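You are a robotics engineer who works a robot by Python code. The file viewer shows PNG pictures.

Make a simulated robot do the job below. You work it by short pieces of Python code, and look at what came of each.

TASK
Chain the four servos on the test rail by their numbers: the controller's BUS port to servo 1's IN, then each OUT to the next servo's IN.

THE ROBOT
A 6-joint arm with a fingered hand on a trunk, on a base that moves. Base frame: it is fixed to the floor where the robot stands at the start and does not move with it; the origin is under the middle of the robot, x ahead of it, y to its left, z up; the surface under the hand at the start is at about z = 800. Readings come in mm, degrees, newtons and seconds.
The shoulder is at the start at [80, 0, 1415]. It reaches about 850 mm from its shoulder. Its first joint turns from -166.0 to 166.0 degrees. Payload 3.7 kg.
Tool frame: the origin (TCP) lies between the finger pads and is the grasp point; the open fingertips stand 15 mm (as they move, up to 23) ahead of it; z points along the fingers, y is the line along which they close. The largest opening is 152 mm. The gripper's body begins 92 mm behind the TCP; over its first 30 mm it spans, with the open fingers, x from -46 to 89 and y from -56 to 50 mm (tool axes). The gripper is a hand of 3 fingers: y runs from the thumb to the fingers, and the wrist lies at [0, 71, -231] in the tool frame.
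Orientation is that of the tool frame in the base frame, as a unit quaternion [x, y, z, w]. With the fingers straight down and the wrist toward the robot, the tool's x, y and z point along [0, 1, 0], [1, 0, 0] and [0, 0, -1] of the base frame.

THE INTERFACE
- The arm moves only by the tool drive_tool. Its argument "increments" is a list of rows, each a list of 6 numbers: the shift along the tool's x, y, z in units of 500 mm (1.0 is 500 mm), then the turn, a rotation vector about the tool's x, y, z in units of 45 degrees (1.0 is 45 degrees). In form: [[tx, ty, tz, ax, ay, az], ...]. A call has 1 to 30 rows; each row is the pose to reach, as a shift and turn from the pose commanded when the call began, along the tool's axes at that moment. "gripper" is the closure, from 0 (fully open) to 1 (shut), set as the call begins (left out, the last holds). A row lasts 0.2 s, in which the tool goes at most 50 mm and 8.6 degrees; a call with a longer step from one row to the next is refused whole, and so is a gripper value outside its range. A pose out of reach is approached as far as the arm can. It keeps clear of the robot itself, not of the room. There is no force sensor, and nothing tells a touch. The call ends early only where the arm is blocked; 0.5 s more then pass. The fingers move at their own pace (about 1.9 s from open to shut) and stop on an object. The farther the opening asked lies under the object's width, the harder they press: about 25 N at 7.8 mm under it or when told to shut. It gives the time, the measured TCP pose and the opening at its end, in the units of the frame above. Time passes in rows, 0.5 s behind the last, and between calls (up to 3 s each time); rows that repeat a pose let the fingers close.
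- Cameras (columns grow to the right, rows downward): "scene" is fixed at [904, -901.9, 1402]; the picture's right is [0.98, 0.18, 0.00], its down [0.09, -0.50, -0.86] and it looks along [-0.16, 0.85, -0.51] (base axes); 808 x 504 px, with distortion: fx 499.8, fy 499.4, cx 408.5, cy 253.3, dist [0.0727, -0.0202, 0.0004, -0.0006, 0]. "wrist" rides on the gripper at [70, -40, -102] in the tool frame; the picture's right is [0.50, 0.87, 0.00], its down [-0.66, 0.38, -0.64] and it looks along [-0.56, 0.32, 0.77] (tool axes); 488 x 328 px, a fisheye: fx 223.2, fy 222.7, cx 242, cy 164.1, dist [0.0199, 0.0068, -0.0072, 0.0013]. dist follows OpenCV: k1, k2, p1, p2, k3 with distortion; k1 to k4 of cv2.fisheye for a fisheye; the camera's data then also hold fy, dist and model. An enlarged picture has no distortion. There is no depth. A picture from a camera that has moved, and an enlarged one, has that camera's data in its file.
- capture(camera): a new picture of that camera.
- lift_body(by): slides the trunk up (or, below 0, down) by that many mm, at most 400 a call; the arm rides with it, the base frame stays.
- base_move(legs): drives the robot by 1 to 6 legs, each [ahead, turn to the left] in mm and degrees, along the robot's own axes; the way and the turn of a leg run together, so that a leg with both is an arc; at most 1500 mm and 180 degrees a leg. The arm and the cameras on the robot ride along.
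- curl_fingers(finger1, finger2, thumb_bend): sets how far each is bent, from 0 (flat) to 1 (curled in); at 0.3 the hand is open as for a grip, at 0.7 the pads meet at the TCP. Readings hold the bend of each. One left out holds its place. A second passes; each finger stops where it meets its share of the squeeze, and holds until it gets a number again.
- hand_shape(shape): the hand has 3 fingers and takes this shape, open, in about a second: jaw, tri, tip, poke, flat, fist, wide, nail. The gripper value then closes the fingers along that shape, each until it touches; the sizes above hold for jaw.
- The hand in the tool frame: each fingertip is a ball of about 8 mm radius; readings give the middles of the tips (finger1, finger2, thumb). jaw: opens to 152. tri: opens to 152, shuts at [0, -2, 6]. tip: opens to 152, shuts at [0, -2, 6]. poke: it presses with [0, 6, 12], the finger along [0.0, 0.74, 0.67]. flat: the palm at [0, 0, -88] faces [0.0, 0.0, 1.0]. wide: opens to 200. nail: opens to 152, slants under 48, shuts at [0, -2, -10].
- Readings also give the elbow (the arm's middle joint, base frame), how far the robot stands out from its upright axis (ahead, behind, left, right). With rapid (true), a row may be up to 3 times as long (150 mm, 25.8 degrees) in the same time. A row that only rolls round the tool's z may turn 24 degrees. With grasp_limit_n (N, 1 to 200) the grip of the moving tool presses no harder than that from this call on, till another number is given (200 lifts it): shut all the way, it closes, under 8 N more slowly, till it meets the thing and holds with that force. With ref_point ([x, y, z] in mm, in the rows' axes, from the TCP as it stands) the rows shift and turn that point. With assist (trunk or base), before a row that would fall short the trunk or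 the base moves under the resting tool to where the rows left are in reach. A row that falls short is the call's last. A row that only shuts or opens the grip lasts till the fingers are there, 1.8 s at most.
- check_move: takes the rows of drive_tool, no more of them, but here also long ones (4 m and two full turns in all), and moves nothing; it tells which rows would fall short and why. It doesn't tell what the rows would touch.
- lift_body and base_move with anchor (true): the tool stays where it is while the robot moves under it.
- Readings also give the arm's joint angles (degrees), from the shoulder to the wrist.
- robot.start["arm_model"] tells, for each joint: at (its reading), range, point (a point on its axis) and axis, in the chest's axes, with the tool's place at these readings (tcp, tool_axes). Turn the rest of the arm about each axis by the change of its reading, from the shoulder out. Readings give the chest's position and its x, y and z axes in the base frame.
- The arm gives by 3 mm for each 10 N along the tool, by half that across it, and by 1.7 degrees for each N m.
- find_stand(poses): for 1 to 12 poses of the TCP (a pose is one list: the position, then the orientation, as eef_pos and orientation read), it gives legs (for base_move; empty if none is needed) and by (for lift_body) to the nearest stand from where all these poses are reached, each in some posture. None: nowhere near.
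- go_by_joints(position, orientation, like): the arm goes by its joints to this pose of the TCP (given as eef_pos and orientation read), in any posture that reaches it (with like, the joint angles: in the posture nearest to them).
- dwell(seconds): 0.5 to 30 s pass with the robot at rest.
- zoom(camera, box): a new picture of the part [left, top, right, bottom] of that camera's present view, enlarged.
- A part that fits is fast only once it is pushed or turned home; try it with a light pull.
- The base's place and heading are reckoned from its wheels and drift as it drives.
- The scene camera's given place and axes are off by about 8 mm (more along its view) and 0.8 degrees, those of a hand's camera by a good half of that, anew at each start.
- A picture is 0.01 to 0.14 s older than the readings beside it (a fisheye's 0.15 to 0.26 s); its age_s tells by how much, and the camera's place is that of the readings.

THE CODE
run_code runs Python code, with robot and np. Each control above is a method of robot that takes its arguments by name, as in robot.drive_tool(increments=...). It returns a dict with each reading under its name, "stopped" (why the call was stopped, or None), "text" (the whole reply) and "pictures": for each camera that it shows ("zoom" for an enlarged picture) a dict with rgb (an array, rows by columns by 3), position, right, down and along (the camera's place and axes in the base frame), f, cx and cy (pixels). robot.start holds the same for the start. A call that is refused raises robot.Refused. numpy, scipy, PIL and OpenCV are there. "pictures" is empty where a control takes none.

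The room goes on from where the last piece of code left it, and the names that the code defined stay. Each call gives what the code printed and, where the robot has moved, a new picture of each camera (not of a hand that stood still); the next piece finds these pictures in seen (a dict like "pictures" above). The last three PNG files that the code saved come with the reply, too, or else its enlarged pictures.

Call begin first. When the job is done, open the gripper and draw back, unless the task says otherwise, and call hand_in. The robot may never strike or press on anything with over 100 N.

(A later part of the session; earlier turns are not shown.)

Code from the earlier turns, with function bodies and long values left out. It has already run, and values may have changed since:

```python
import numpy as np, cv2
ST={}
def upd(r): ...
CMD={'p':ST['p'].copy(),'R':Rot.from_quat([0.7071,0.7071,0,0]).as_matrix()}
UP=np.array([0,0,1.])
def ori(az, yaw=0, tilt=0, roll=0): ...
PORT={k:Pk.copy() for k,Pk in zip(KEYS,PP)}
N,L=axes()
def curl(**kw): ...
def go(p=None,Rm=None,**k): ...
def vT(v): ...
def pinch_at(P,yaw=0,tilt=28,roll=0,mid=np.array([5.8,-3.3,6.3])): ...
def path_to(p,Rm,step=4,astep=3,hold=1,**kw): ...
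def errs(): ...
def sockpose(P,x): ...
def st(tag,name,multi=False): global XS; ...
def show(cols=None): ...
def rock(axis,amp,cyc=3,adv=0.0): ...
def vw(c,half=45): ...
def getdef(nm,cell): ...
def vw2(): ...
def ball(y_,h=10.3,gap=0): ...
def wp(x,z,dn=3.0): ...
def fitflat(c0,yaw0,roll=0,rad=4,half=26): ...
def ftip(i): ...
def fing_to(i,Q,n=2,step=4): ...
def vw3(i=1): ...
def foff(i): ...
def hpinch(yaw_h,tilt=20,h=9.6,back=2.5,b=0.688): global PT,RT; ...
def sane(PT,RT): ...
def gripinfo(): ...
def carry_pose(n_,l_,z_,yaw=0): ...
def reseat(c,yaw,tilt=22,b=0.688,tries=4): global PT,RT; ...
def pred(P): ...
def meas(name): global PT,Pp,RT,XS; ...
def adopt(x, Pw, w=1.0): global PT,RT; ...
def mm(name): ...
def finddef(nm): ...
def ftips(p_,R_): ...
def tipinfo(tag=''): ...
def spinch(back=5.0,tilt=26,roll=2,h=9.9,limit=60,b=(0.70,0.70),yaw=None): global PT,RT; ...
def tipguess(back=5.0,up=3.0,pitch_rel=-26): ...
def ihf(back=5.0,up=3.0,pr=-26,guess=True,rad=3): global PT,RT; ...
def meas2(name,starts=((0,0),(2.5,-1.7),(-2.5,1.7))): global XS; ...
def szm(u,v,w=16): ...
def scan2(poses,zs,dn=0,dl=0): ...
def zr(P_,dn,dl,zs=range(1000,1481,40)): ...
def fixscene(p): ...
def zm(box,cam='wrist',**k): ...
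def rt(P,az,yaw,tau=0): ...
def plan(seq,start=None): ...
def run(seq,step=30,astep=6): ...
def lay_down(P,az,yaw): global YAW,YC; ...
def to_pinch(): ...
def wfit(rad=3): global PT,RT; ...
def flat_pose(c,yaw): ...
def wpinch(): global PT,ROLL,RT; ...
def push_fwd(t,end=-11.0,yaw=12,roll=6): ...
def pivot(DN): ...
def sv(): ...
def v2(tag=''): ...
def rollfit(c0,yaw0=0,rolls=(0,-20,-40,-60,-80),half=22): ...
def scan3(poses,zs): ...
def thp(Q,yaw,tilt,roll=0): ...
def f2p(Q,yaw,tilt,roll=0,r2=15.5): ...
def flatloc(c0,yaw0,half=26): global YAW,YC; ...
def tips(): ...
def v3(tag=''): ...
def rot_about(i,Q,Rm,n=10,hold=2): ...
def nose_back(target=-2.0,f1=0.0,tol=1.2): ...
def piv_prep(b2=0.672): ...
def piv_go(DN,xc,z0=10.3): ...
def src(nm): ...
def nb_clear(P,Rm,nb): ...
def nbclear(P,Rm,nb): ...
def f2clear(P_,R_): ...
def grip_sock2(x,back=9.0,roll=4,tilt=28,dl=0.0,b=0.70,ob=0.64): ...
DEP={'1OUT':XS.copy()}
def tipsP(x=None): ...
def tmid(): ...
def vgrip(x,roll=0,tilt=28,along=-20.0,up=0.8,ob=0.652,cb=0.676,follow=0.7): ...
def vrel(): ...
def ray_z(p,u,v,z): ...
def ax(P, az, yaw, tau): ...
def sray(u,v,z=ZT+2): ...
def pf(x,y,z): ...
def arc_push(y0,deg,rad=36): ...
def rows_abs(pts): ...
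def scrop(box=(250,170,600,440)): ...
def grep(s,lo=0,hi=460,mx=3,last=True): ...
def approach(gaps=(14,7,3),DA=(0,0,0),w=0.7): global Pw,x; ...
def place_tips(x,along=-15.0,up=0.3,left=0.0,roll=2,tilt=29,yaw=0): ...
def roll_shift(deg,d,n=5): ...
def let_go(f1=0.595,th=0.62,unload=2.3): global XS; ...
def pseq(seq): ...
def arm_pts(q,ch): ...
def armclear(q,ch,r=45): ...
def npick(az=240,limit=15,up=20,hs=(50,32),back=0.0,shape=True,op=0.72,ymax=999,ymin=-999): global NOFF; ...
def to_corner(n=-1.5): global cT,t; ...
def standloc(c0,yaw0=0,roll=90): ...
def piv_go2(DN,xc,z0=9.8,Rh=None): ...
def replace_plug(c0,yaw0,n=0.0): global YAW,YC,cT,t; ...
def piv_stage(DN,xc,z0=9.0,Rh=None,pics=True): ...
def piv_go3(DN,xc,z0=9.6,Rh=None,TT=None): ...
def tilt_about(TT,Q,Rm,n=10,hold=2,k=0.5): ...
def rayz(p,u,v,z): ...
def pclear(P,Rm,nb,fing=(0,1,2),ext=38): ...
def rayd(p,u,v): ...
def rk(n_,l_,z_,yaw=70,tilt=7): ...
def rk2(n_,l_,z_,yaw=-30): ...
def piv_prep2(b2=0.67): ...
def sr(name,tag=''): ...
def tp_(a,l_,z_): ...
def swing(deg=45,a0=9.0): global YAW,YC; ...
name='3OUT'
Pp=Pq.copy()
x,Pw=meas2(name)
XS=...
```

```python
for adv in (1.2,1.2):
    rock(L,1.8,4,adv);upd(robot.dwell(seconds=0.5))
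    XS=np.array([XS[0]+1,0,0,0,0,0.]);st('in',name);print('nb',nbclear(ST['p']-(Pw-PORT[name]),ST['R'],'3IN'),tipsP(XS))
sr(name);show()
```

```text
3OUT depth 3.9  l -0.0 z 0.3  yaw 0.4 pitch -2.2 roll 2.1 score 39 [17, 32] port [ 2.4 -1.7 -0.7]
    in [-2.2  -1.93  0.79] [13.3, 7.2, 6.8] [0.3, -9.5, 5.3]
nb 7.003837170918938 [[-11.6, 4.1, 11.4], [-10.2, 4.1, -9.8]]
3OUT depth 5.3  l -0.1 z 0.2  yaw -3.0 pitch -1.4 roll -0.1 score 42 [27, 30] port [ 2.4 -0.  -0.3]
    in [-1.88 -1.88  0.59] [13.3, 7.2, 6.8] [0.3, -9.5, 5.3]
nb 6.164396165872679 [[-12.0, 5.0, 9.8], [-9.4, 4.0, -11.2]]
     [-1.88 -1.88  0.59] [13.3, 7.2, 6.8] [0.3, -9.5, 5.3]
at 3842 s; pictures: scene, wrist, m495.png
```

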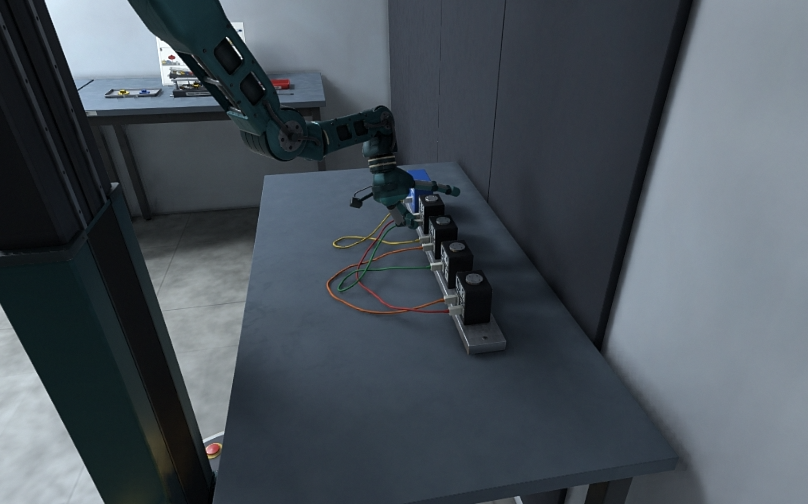

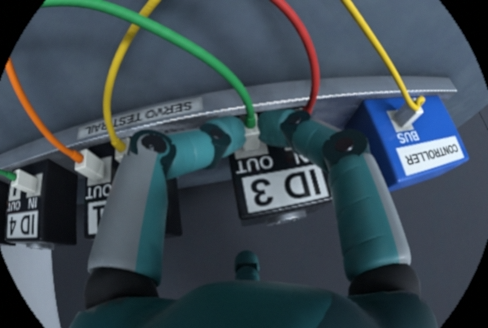

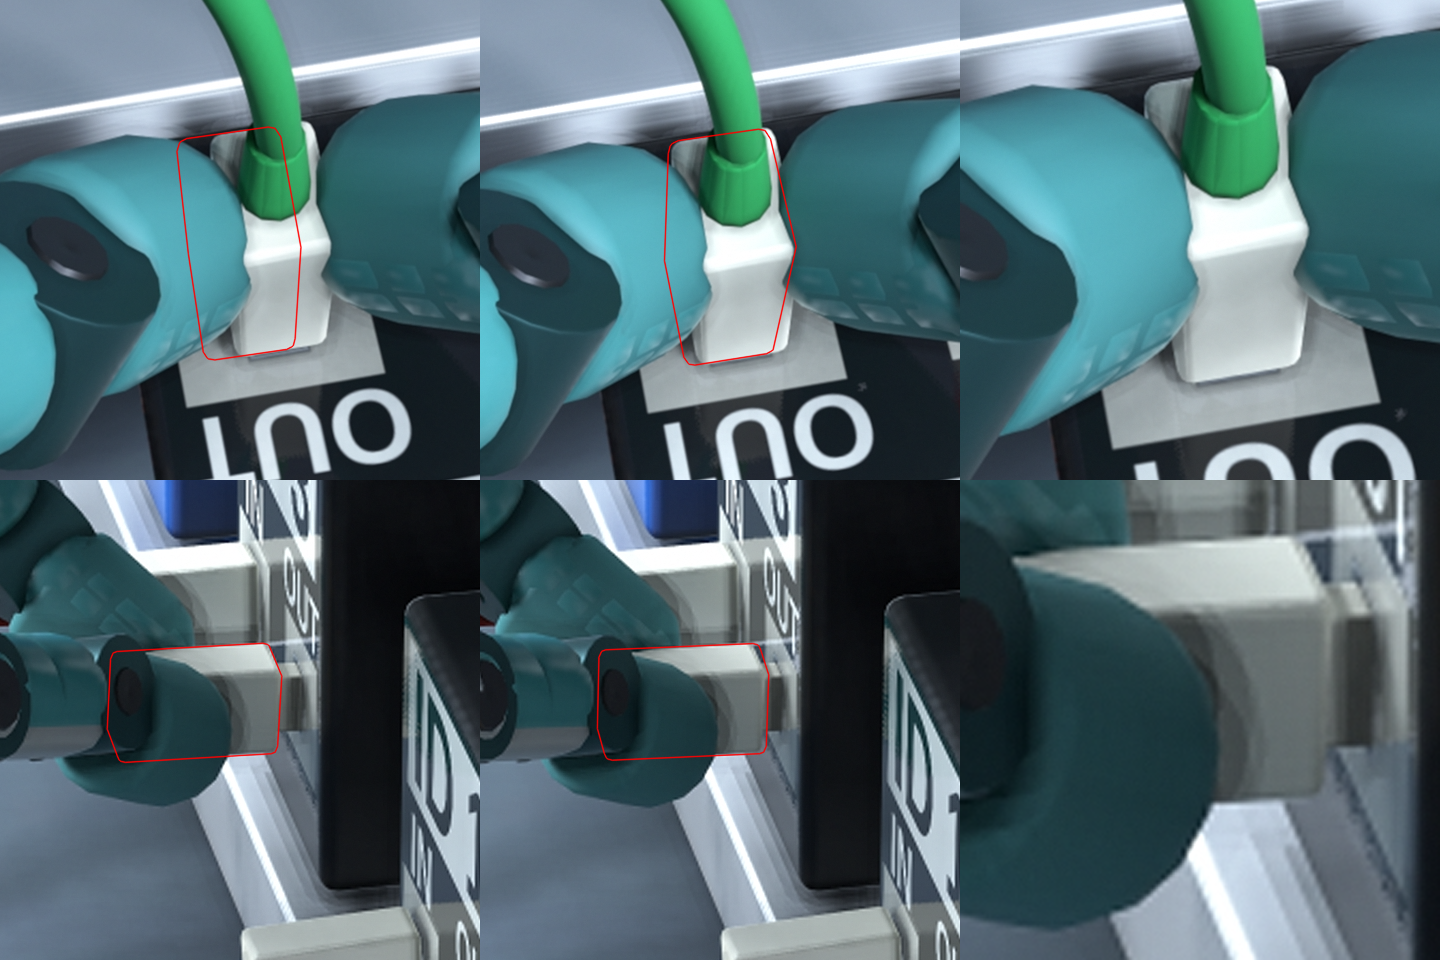

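```python
path_to(CMD['p']-UP*0.6,CMD['R'],step=0.7,hold=1)
for adv in (1.0,1.0):
    rock(L,1.7,4,adv);upd(robot.dwell(seconds=0.5))
    sr(name);print('nb',nbclear(ST['p']-vT.__call__(np.zeros(3))-N*2.4,ST['R'],'3IN'))
XS=np.array([7,0,0,0,0,0.]);st('in',name);show()
```

```text
[-1.32 -2.28  1.29] [13.3, 7.2, 6.8] [0.3, -9.5, 5.3]
nb 5.885998487302501
     [-1.26 -1.52  1.79] [13.3, 7.2, 6.8] [0.3, -9.5, 5.3]
nb 4.908743857439459
3OUT depth 6.5  l 0.0 z 0.7  yaw -1.7 pitch -2.1 roll -1.4 score 63 [48, 27] port [ 2.9  1.1 -1.9]
    in [-1.26 -1.52  1.79] [13.3, 7.2, 6.8] [0.3, -9.5, 5.3]
at 3855 s; pictures: scene, wrist, m496.png
```

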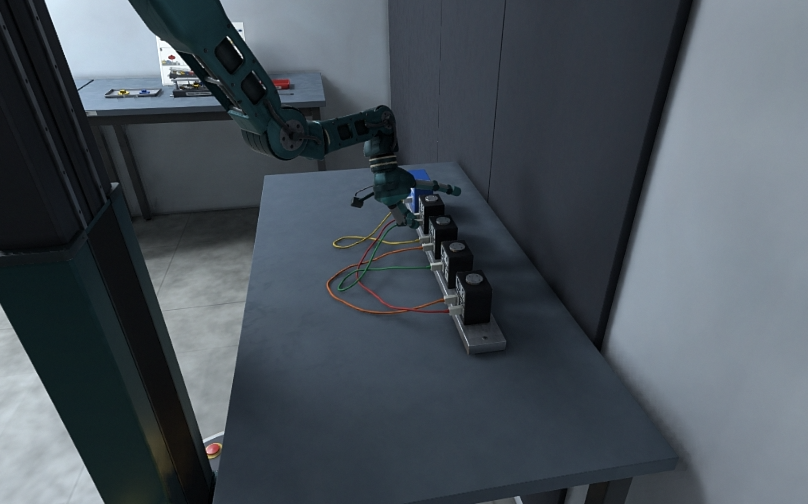

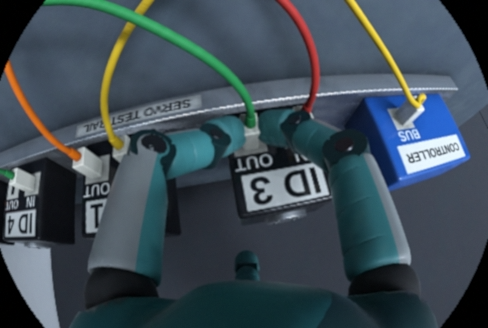

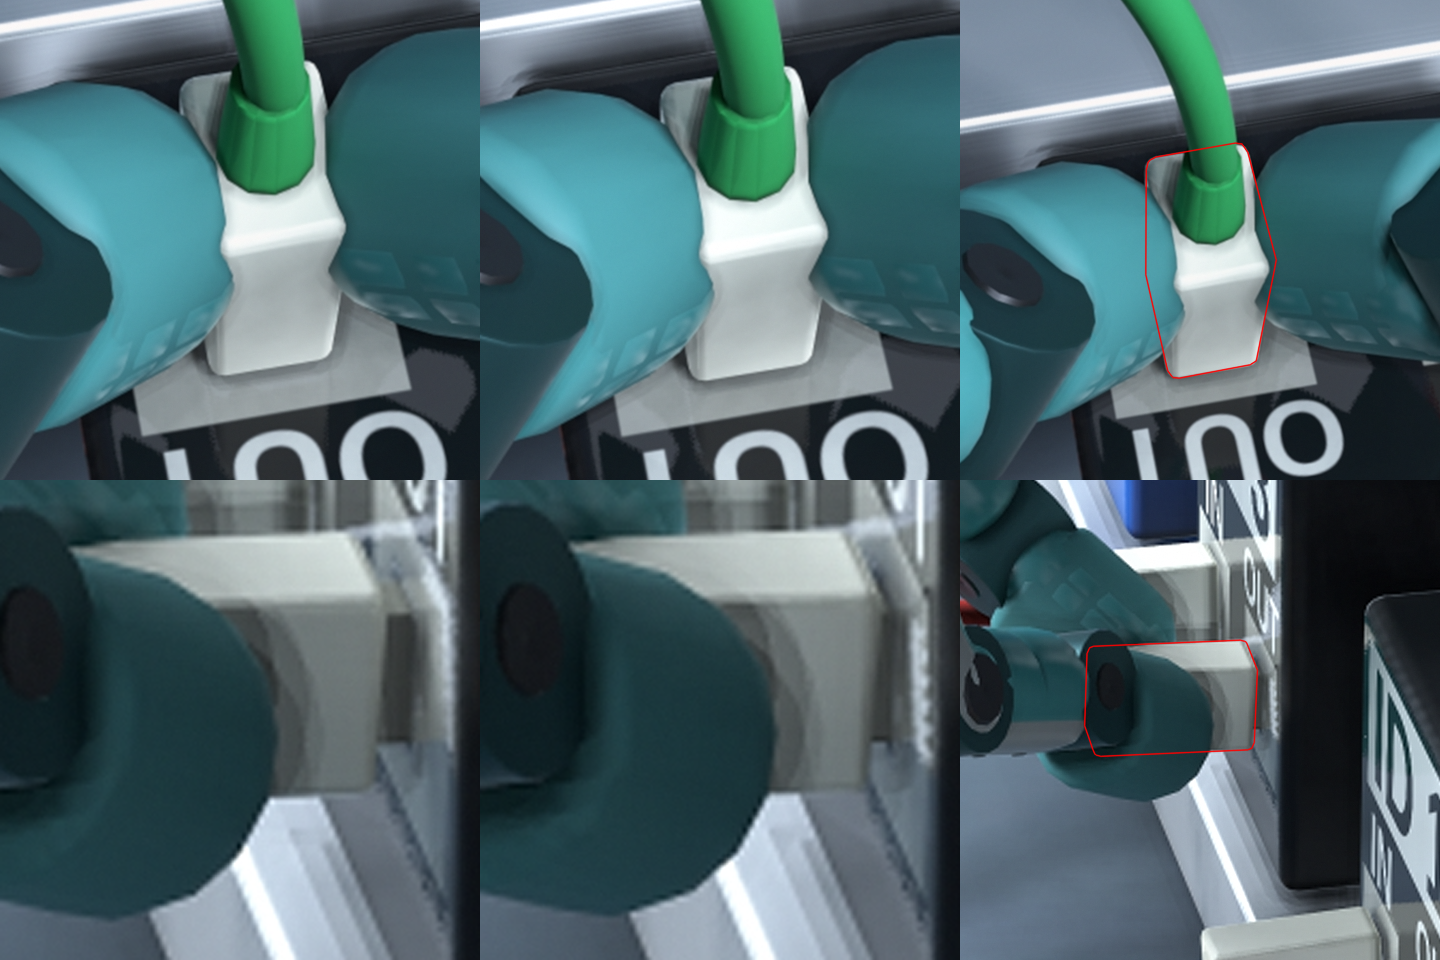

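```python
path_to(CMD['p']-UP*0.9,CMD['R'],step=0.7,hold=1)
for adv in (1.0,0.9):
    rock(L,1.6,4,adv);upd(robot.dwell(seconds=0.5))
    sr(name);print('nb',nbclear(ST['p']-N*2.4,ST['R'],'3IN'))
XS=np.array([7.7,0,0,0,0,0.]);st('in',name);show()
```

```text
[-1.72 -2.59  1.69] [13.3, 7.2, 6.8] [0.3, -9.5, 5.3]
nb 5.268000528766921
     [-1.33 -1.49  1.69] [13.3, 7.2, 6.8] [0.3, -9.5, 5.3]
nb 3.7426462910210674
3OUT depth 7.3  l -0.1 z 0.2  yaw -0.8 pitch -0.3 roll -1.2 score 55 [47, 27] port [ 2.8  1.2 -1.2]
    in [-1.33 -1.49  1.69] [13.3, 7.2, 6.8] [0.3, -9.5, 5.3]
at 3867 s; pictures: scene, wrist, m497.png
```

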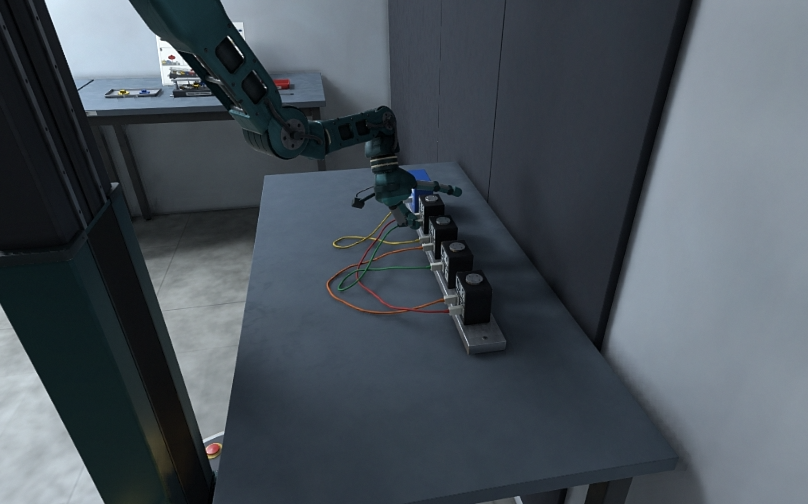

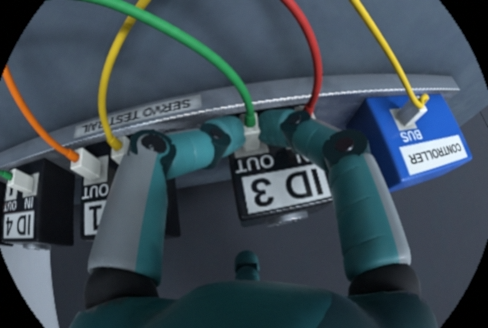

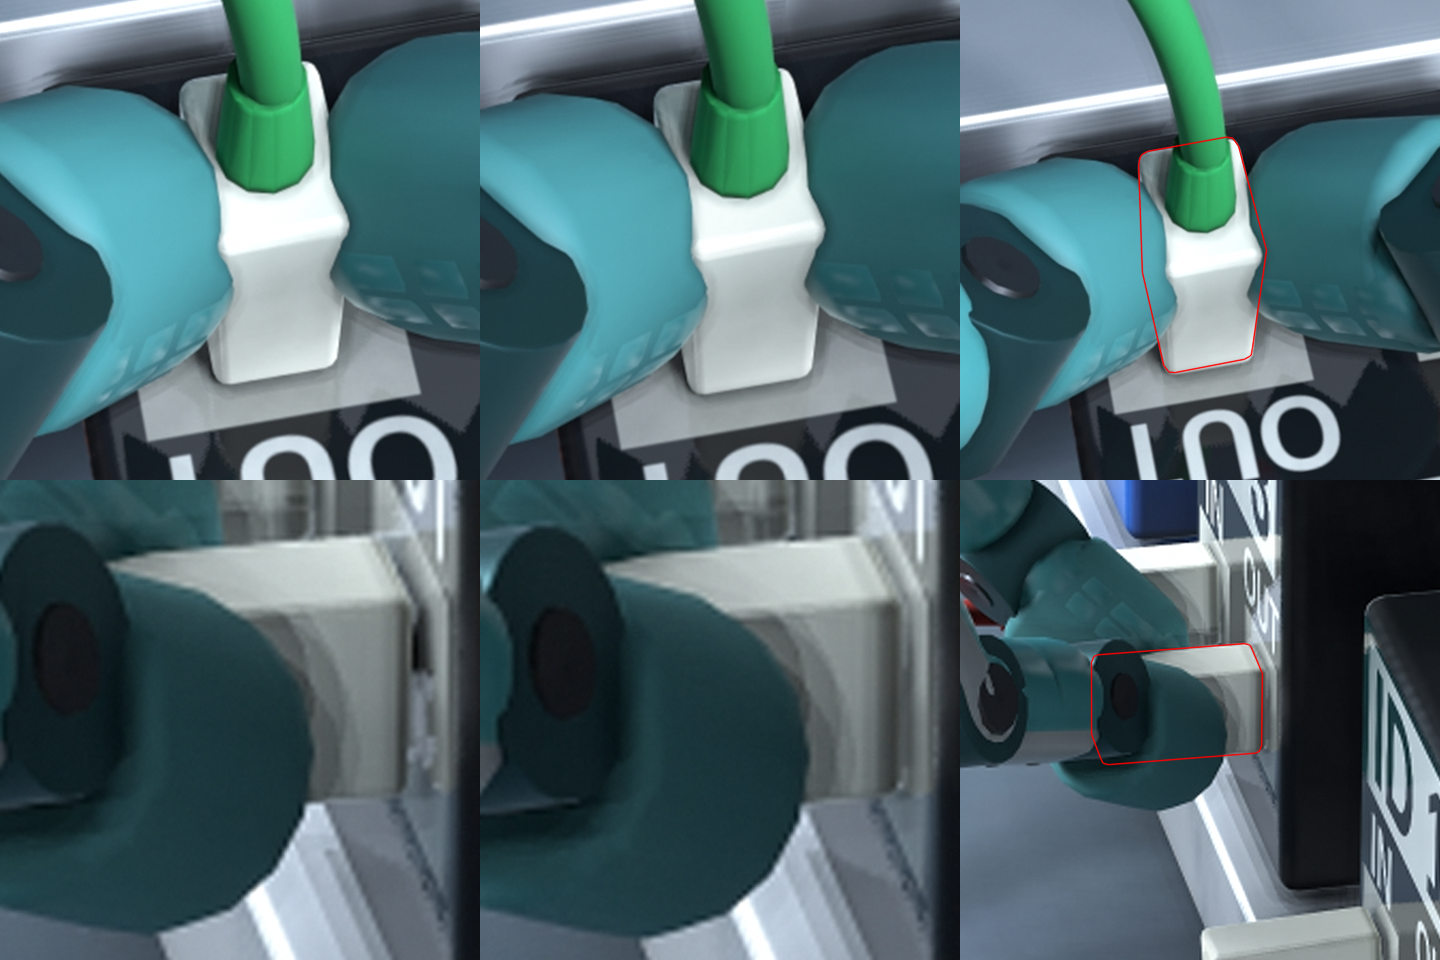

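```python
for adv in (0.9,0.7):
    rock(L,1.5,4,adv);upd(robot.dwell(seconds=0.5))
    sr(name);print('nb',nbclear(ST['p']-N*2.4,ST['R'],'3IN'))
XS=np.array([8,0,0,0,0,0.]);st('in',name);show()
```

```text
[-1.82 -1.54  1.69] [13.3, 7.2, 6.8] [0.3, -9.5, 5.3]
nb 3.558868764329363
     [-1.96 -1.76  0.29] [13.3, 7.2, 6.8] [0.3, -9.5, 5.3]
nb 2.883790220372907
3OUT depth 8.1  l -0.0 z 0.3  yaw -1.2 pitch 1.3 roll -1.6 score 54 [45, 25] port [ 3.4  1.2 -1.1]
    in [-1.96 -1.76  0.29] [13.3, 7.2, 6.8] [0.3, -9.5, 5.3]
at 3879 s; pictures: scene, wrist, m498.png
```

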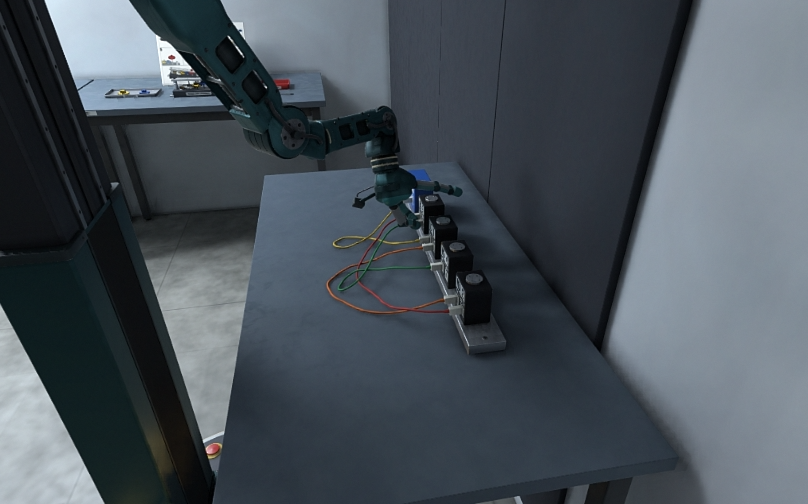

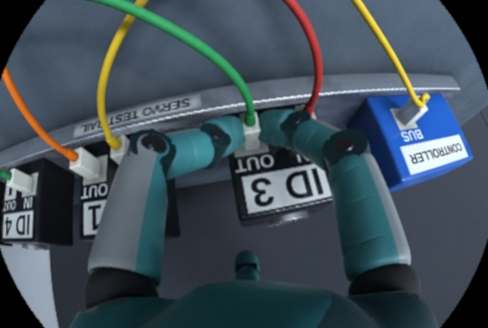

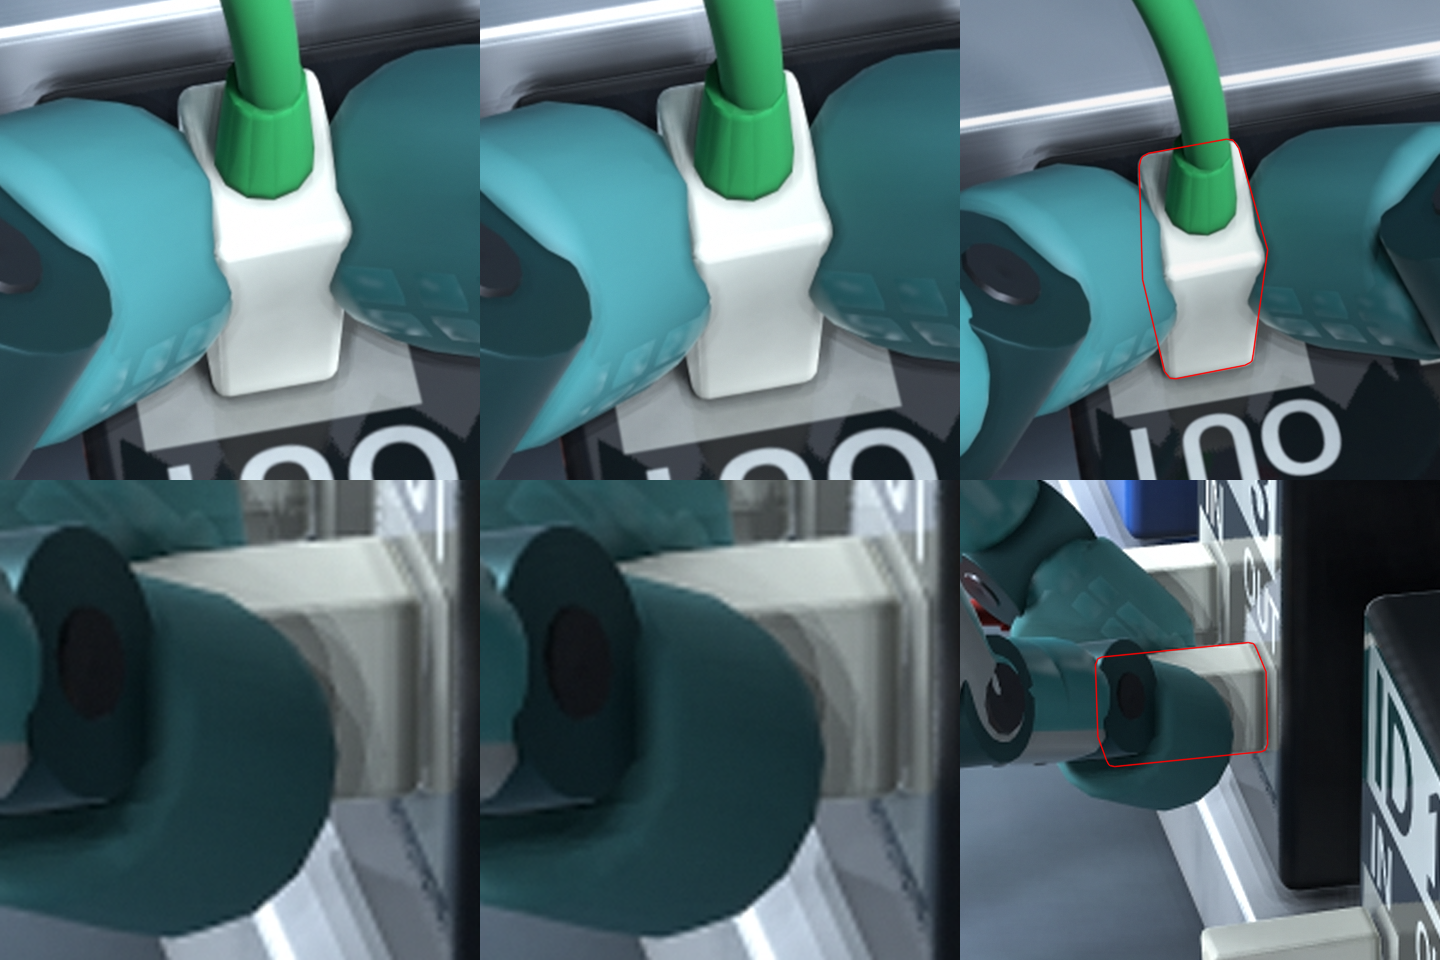

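```python
path_to(CMD['p']-N*2.6,CMD['R'],step=1.5,hold=1)
curl(finger1=0.658,thumb_bend=0.60);upd(robot.dwell(seconds=0.5))
print(ST['r']['fingertips'],errs(),tipsP(XS),nbclear(ST['p']-N*2.4,ST['R'],'3IN'))
sr(name);show()
```

```text
tips [[14.7, 8.9, 6.3], [-99.8, 57.5, -12.1], [0.5, -27.6, 4.7]] [0.65, 0.01, 0.59]
[[14.7, 8.9, 6.3], [-99.8, 57.5, -12.1], [-0.6, -28.5, 6.3]] (array([ 0.53, -1.5 ,  0.29]), array([-0.2 ,  0.18,  0.02])) [[-9.4, 5.2, 13.0], [-14.4, -5.4, -25.7]] 1.5737165009786054
     [ 0.53 -1.5   0.29] [14.7, 8.9, 6.3] [-0.6, -28.5, 6.3]
at 3882 s; pictures: scene, wrist, m499.png
```

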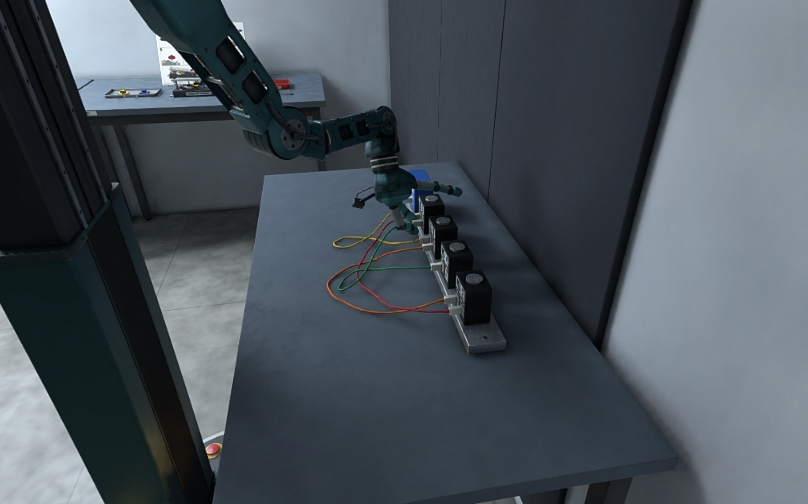

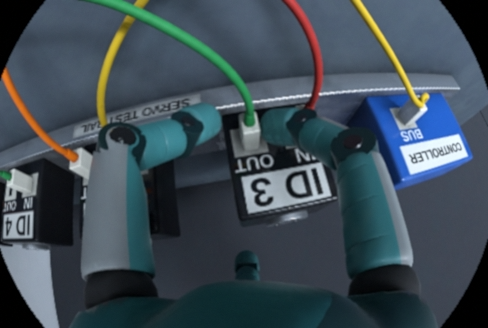

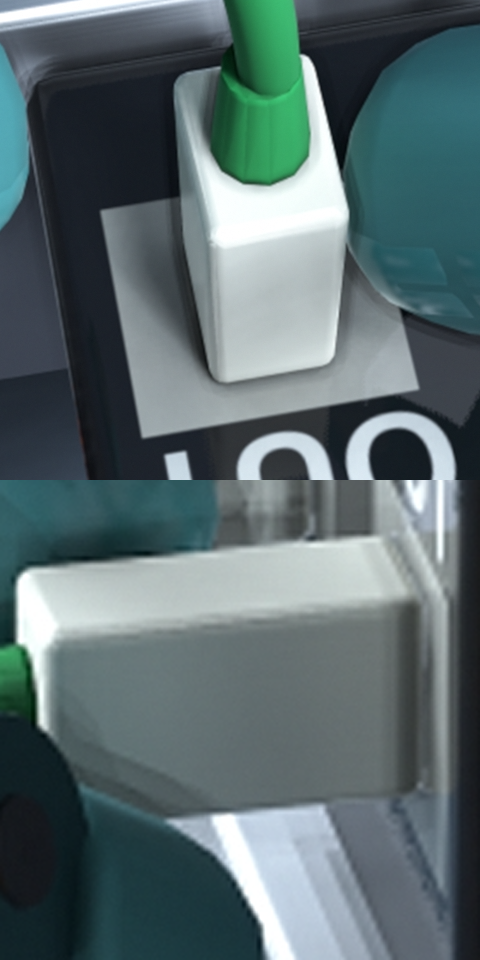

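```python
path_to(CMD['p']+UP*18-N*3+L*0.3,CMD['R'],step=3,hold=1)
path_to(*pinch_at(Pp-N*32+UP*34,0,28,4),step=5,astep=4,hold=2);upd(robot.dwell(seconds=0.6))
XS=np.array([8,0,0,0,0,-2.]);st('free',name,True);sr(name);DEP[name]=XS.copy()
OFF=Pp-PORT[name]
name='3IN';Pp=PORT[name]+OFF
path_to(*pinch_at(Pp-N*32+UP*34,0,28,4),step=5,astep=4,hold=2);upd(robot.dwell(seconds=0.6))
XS=np.array([8,0,0,0,0,-2.]);st('free',name,True);sr(name);DEP[name]=XS.copy()
show()
```

```text
3OUT depth 8.0  l 0.0 z 0.1  yaw -0.4 pitch 0.5 roll -0.4 score 190 [152, 71] port [ 0.9  0.1 -0.8]
    free [-0.21 -1.63 -0.72] [14.7, 8.9, 6.3] [-0.4, -27.7, 6.9]
     [-0.21 -1.63 -0.72] [14.7, 8.9, 6.3] [-0.4, -27.7, 6.9]
3IN depth 8.0  l 0.0 z 0.2  yaw -0.6 pitch 0.4 roll -3.5 score 194 [151, 88] port [-0.4 -0.3 -0.7]
    free [0.12 0.64 0.18] [14.7, 8.9, 6.3] [-0.4, -27.7, 6.9]
     [0.12 0.64 0.18] [14.7, 8.9, 6.3] [-0.4, -27.7, 6.9]
at 3888 s; pictures: scene, wrist, m500.png
```

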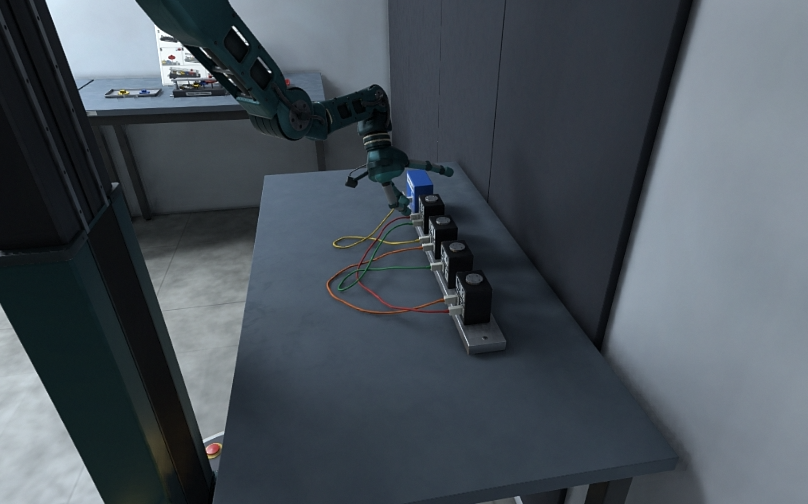

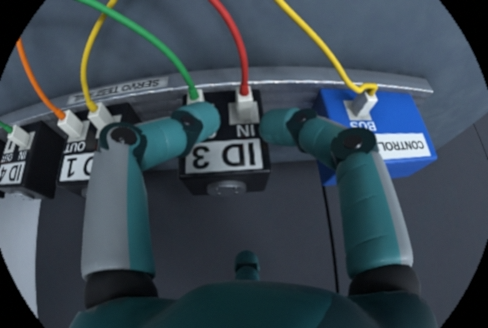

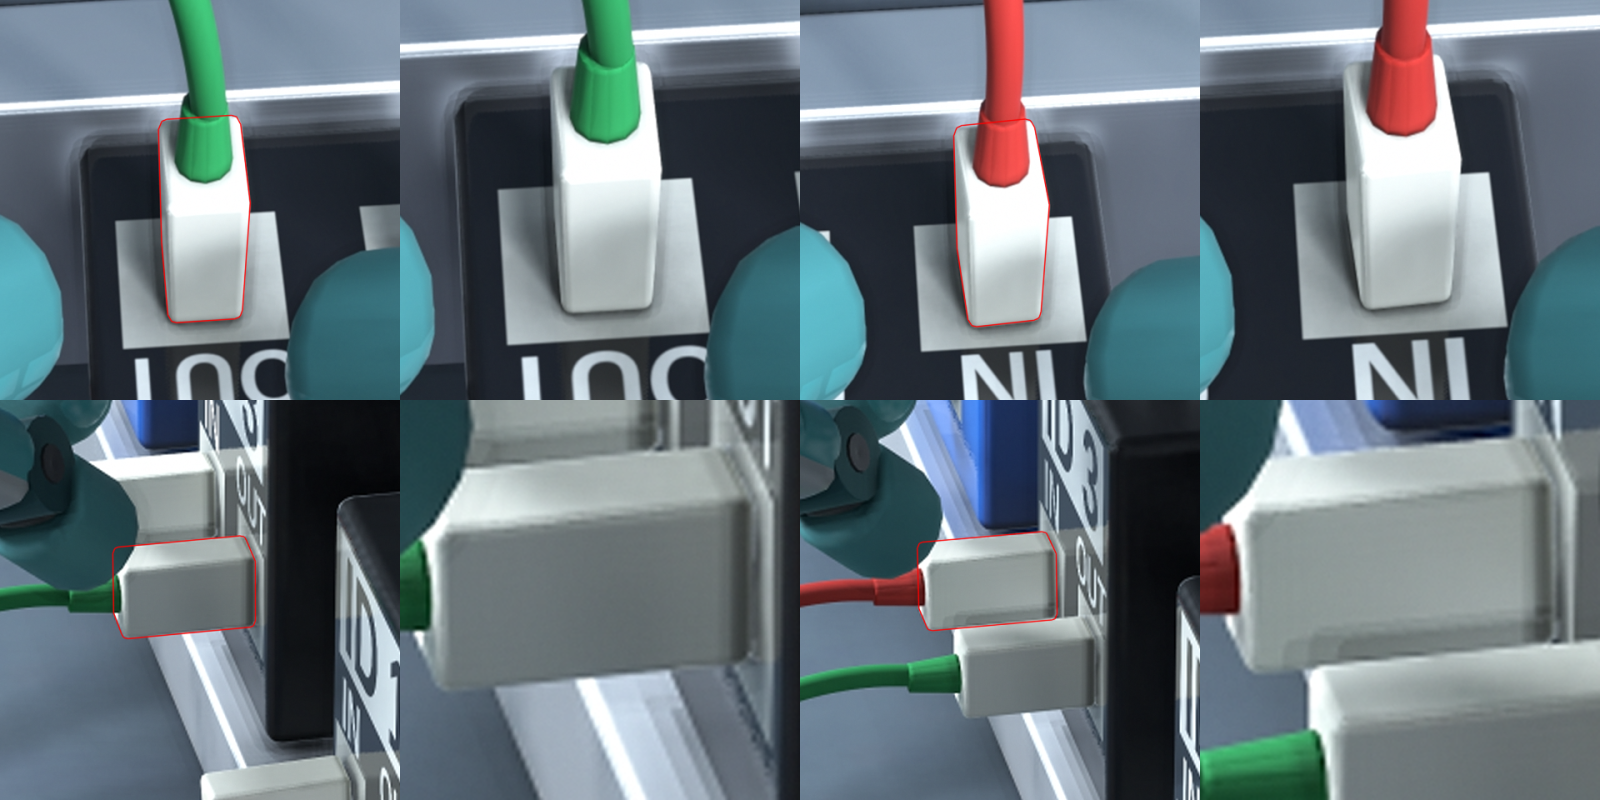

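```python
def meas_seated(nm,dz=34):
    global name,Pp,XS
    name=nm;Pp=PORT[nm]+OFF
    tgt=pinch_at(Pp-N*32+UP*dz,0,28,4)
    ok,_=plan([tgt])
    if not ok: print('not reachable',nm);return False
    go(tgt[0],tgt[1],step=12,astep=4,quiet=True);upd(robot.dwell(seconds=0.7))
    XS=np.array([8,0,0,0,0,-2.]);st('free',name,True);sr(name);DEP[name]=XS.copy();return True
OFF=N*0.3+UP*(-0.7)
for nm in ('BUS','1IN','1OUT'): meas_seated(nm)
show()
```

```text
[696 -12 888] err 12.4 [-53  53   0  14 -21 -86   7] clear 22
not reachable BUS
[ 696 -224  888] err 0.0 [ -35   15    0   83  -29 -109  -23] clear 22
1IN depth 7.7  l 0.0 z 0.0  yaw -1.0 pitch 3.4 roll -2.7 score 225 [164, 97] port [-0.3  0.7 -0.9]
    free [ 0.75 -2.46  0.73] [14.7, 8.9, 6.3] [-0.4, -27.7, 6.9]
     [ 0.75 -2.46  0.73] [14.7, 8.9, 6.3] [-0.4, -27.7, 6.9]
[ 696 -259  888] err 0.0 [ -30   11    0   88  -30 -109  -28] clear 23
1OUT depth 8.0  l 0.1 z 0.1  yaw -0.6 pitch 1.6 roll -3.2 score 196 [154, 82] port [ 0.5  0.2 -1.2]
    free [ 0.42 -1.18  0.23] [14.7, 8.9, 6.3] [-0.4, -27.7, 6.9]
     [ 0.42 -1.18  0.23] [14.7, 8.9, 6.3] [-0.4, -27.7, 6.9]
at 3893 s; pictures: scene, wrist, m501.png
```

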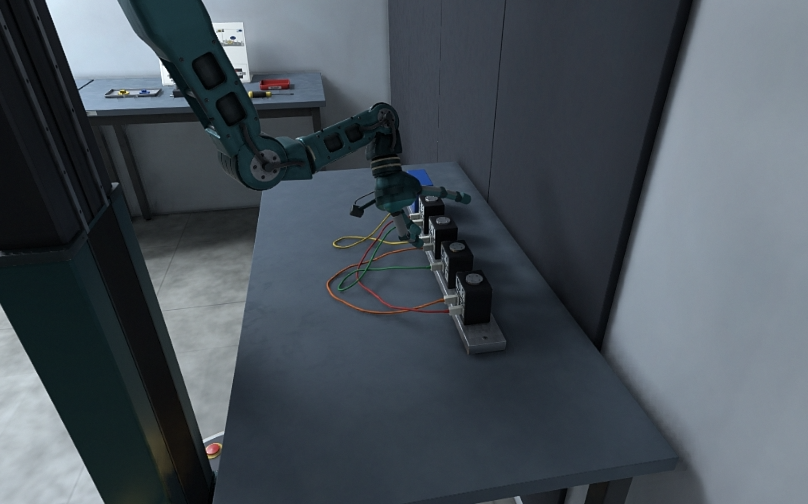

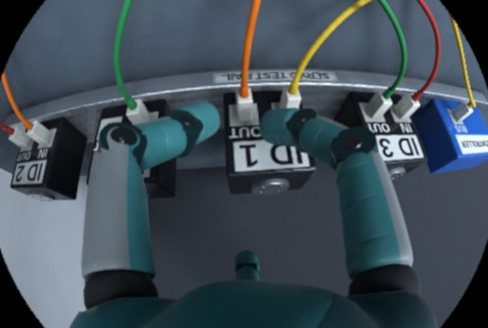

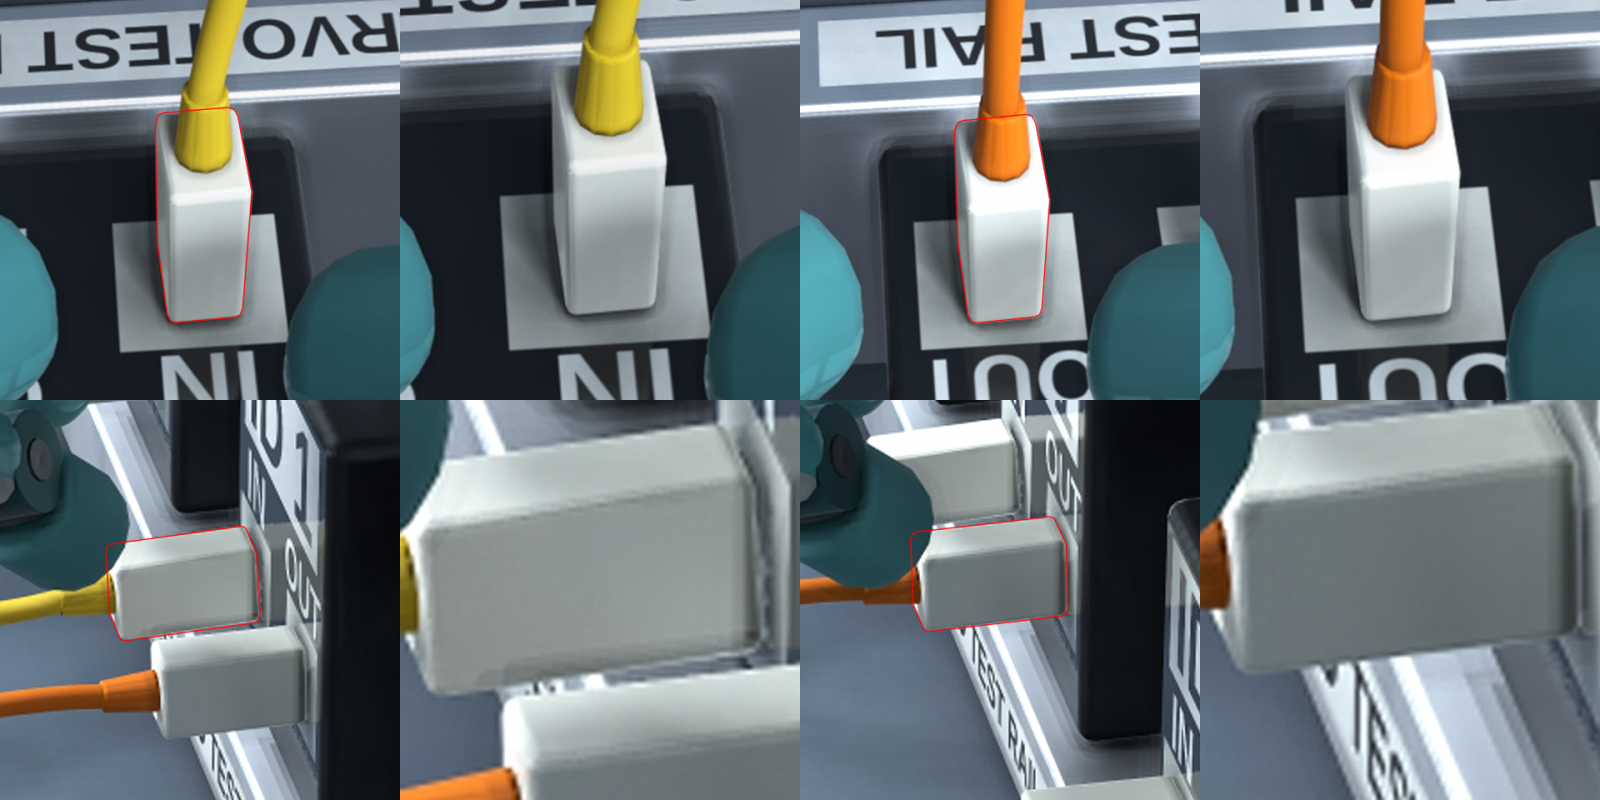

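```python
name='1IN';Pp=PORT[name]+N*(-0.3)+L*0.7+UP*(-0.9);XS=DEP[name].copy()
curl(finger1=0.652,thumb_bend=0.652);upd(robot.dwell(seconds=0.5));print(ST['r']['fingertips'])
def tips_pose(x,along,up,left,roll,tilt,yaw):
    c,Rp=sockpose(Pp,x);G=c+Rp[:,0]*along+UP*up+L*left;Rm=ori(150,yaw,tilt,roll);tp=np.array(ST['r']['fingertips']);m=(tp[0]+tp[2])/2
    return G-Rm@m,Rm
hi=tips_pose(XS,-16,26,0,-14,30,-7);lo=tips_pose(XS,-15.3,0.5,0,-14,30,-7)
ok,_=plan([hi,lo]);print('nb',nbclear(*hi,'1OUT'),nbclear(*lo,'1OUT'))
if ok:
    go(hi[0],hi[1],step=8,astep=4,quiet=True);upd(robot.dwell(seconds=0.6))
    st('above',name);print(tipsP(XS));sr(name);show()
```

```text
tips [[14.7, 8.9, 6.3], [-99.8, 57.5, -12.1], [0.2, -18.6, 6.5]] [0.65, 0.01, 0.65]
[[14.7, 8.9, 6.3], [-99.8, 57.5, -12.1], [0.2, -18.6, 6.5]]
[ 701 -220  879] err 0.0 [ -42   27    0   55  -37 -114   -7] clear 16
[ 702 -220  854] err 0.0 [ -42   30    0   44  -36 -107   -2] clear 11
nb 17.419830195816505 7.500386056873735
1IN depth 7.7  l 0.0 z 0.1  yaw -0.7 pitch 3.2 roll -2.6 score 190 [131, 94] port [-1.  -0.3 -0.5]
    above [1.   0.05 0.76] [14.7, 8.9, 6.3] [0.2, -18.6, 6.5]
[[-11.7, 23.7, 14.2], [-15.4, 29.3, -16.2]]
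     [1.   0.05 0.76] [14.7, 8.9, 6.3] [0.2, -18.6, 6.5]
at 3896 s; pictures: scene, wrist, m502.png
```

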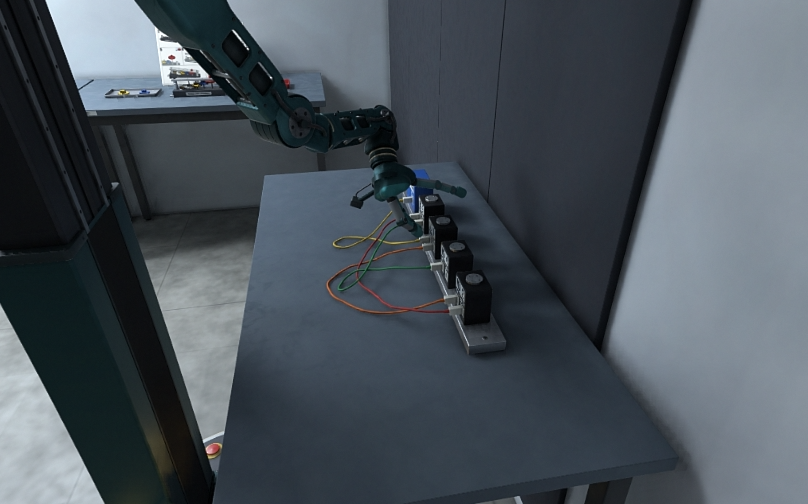

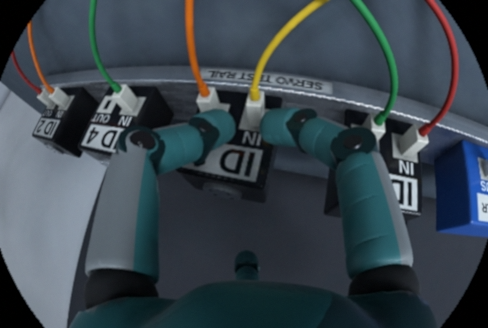

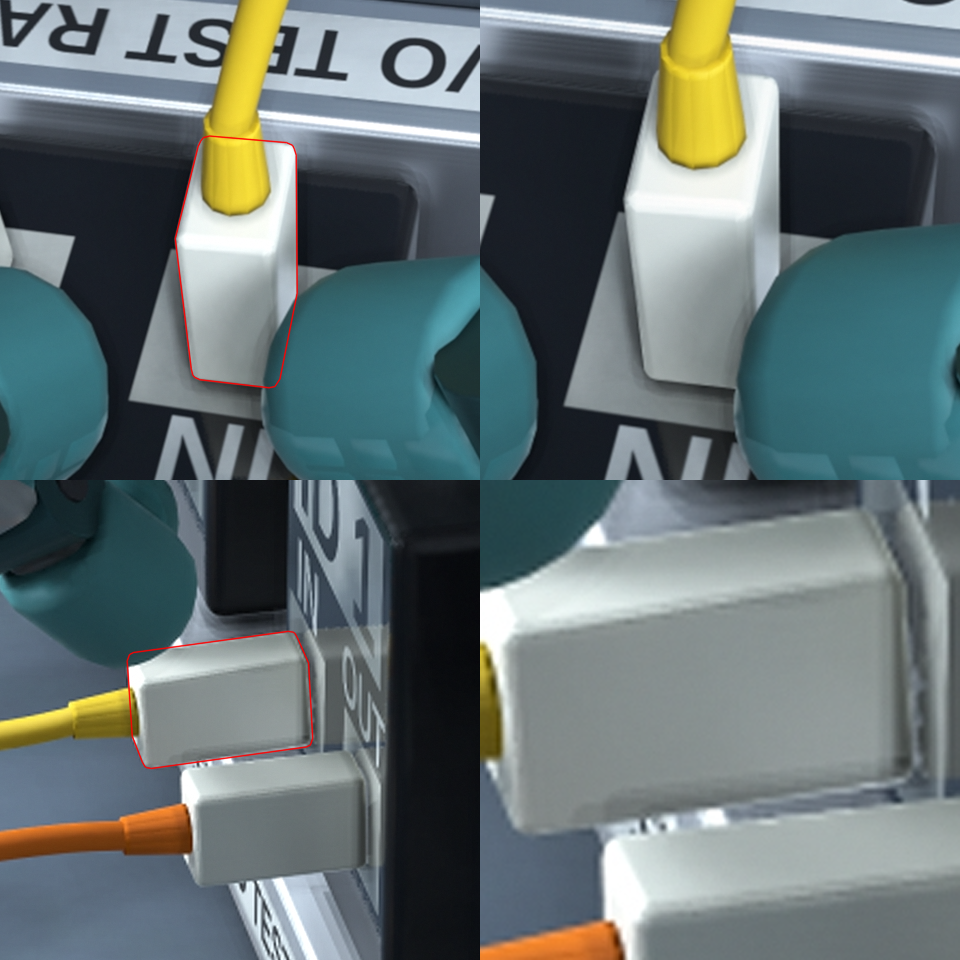

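```python
Pp=PORT[name]+N*(-0.8)+L*(0.0)+UP*(-0.6)
mid=tips_pose(XS,-16.5,11,0.3,-14,30,-7);path_to(*mid,step=3,hold=2);upd(robot.dwell(seconds=0.5));print(tipsP(XS),errs()[0]);sr(name)
lo=tips_pose(XS,-16.0,0.0,0.3,-14,30,-7);path_to(*lo,step=2,hold=2);upd(robot.dwell(seconds=0.5));print(tipsP(XS),errs()[0]);sr(name);show()
```

```text
[[-12.6, 7.7, 13.9], [-16.4, 13.3, -16.5]] [ 1.38 -1.13 -0.34]
     [ 1.38 -1.13 -0.34] [14.7, 8.9, 6.3] [0.2, -18.6, 6.5]
[[-13.6, -1.2, 13.6], [-17.4, 4.3, -16.7]] [ 0.4  -1.8   1.63]
     [ 0.4  -1.8   1.63] [14.7, 8.9, 6.3] [0.2, -18.6, 6.5]
at 3900 s; pictures: scene, wrist, m503.png
```

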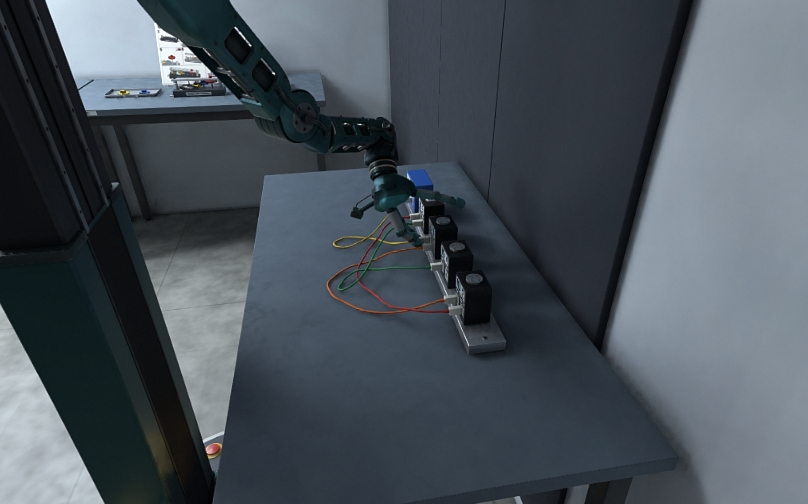

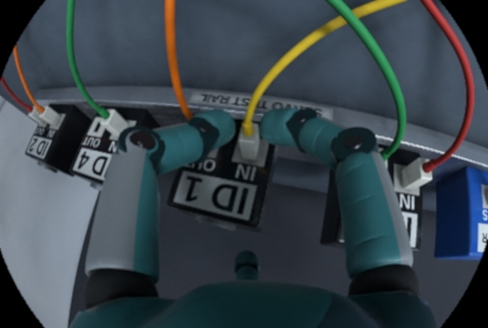

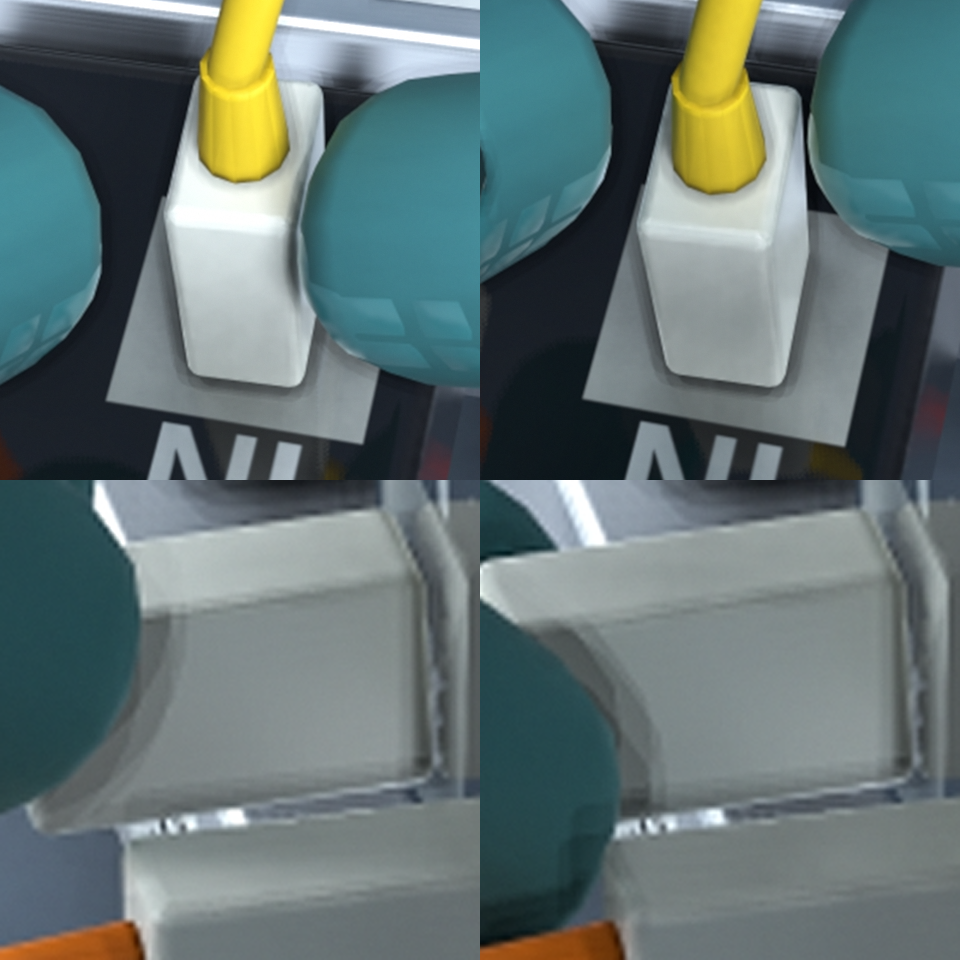

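```python
path_to(CMD['p']+L*1.0+N*0.6-UP*0.5,CMD['R'],step=1,hold=2)
curl(finger1=0.695,thumb_bend=0.70);upd(robot.dwell(seconds=0.5));print(tipsP(XS),errs()[0]);sr(name)
st('grip',name);print(tipsP(XS));show()
```

```text
tips [[11.6, 7.1, 8.3], [-99.8, 57.5, -12.1], [-0.2, -9.7, 6.4]] [0.66, 0.01, 0.69]
[[-11.8, -2.3, 10.8], [-12.8, 4.2, -8.8]] [-0.52 -2.24  1.33]
     [-0.52 -2.24  1.33] [11.6, 7.1, 8.3] [-0.2, -9.7, 6.4]
1IN depth 7.9  l 0.1 z 0.1  yaw -2.8 pitch 3.2 roll -7.9 score 118 [67, 68] port [ 1.1  1.8 -1.2]
    grip [-0.52 -2.24  1.33] [11.6, 7.1, 8.3] [-0.2, -9.7, 6.4]
[[-12.4, -1.5, 10.0], [-12.7, 3.2, -10.1]]
at 3903 s; pictures: scene, wrist, m504.png
```

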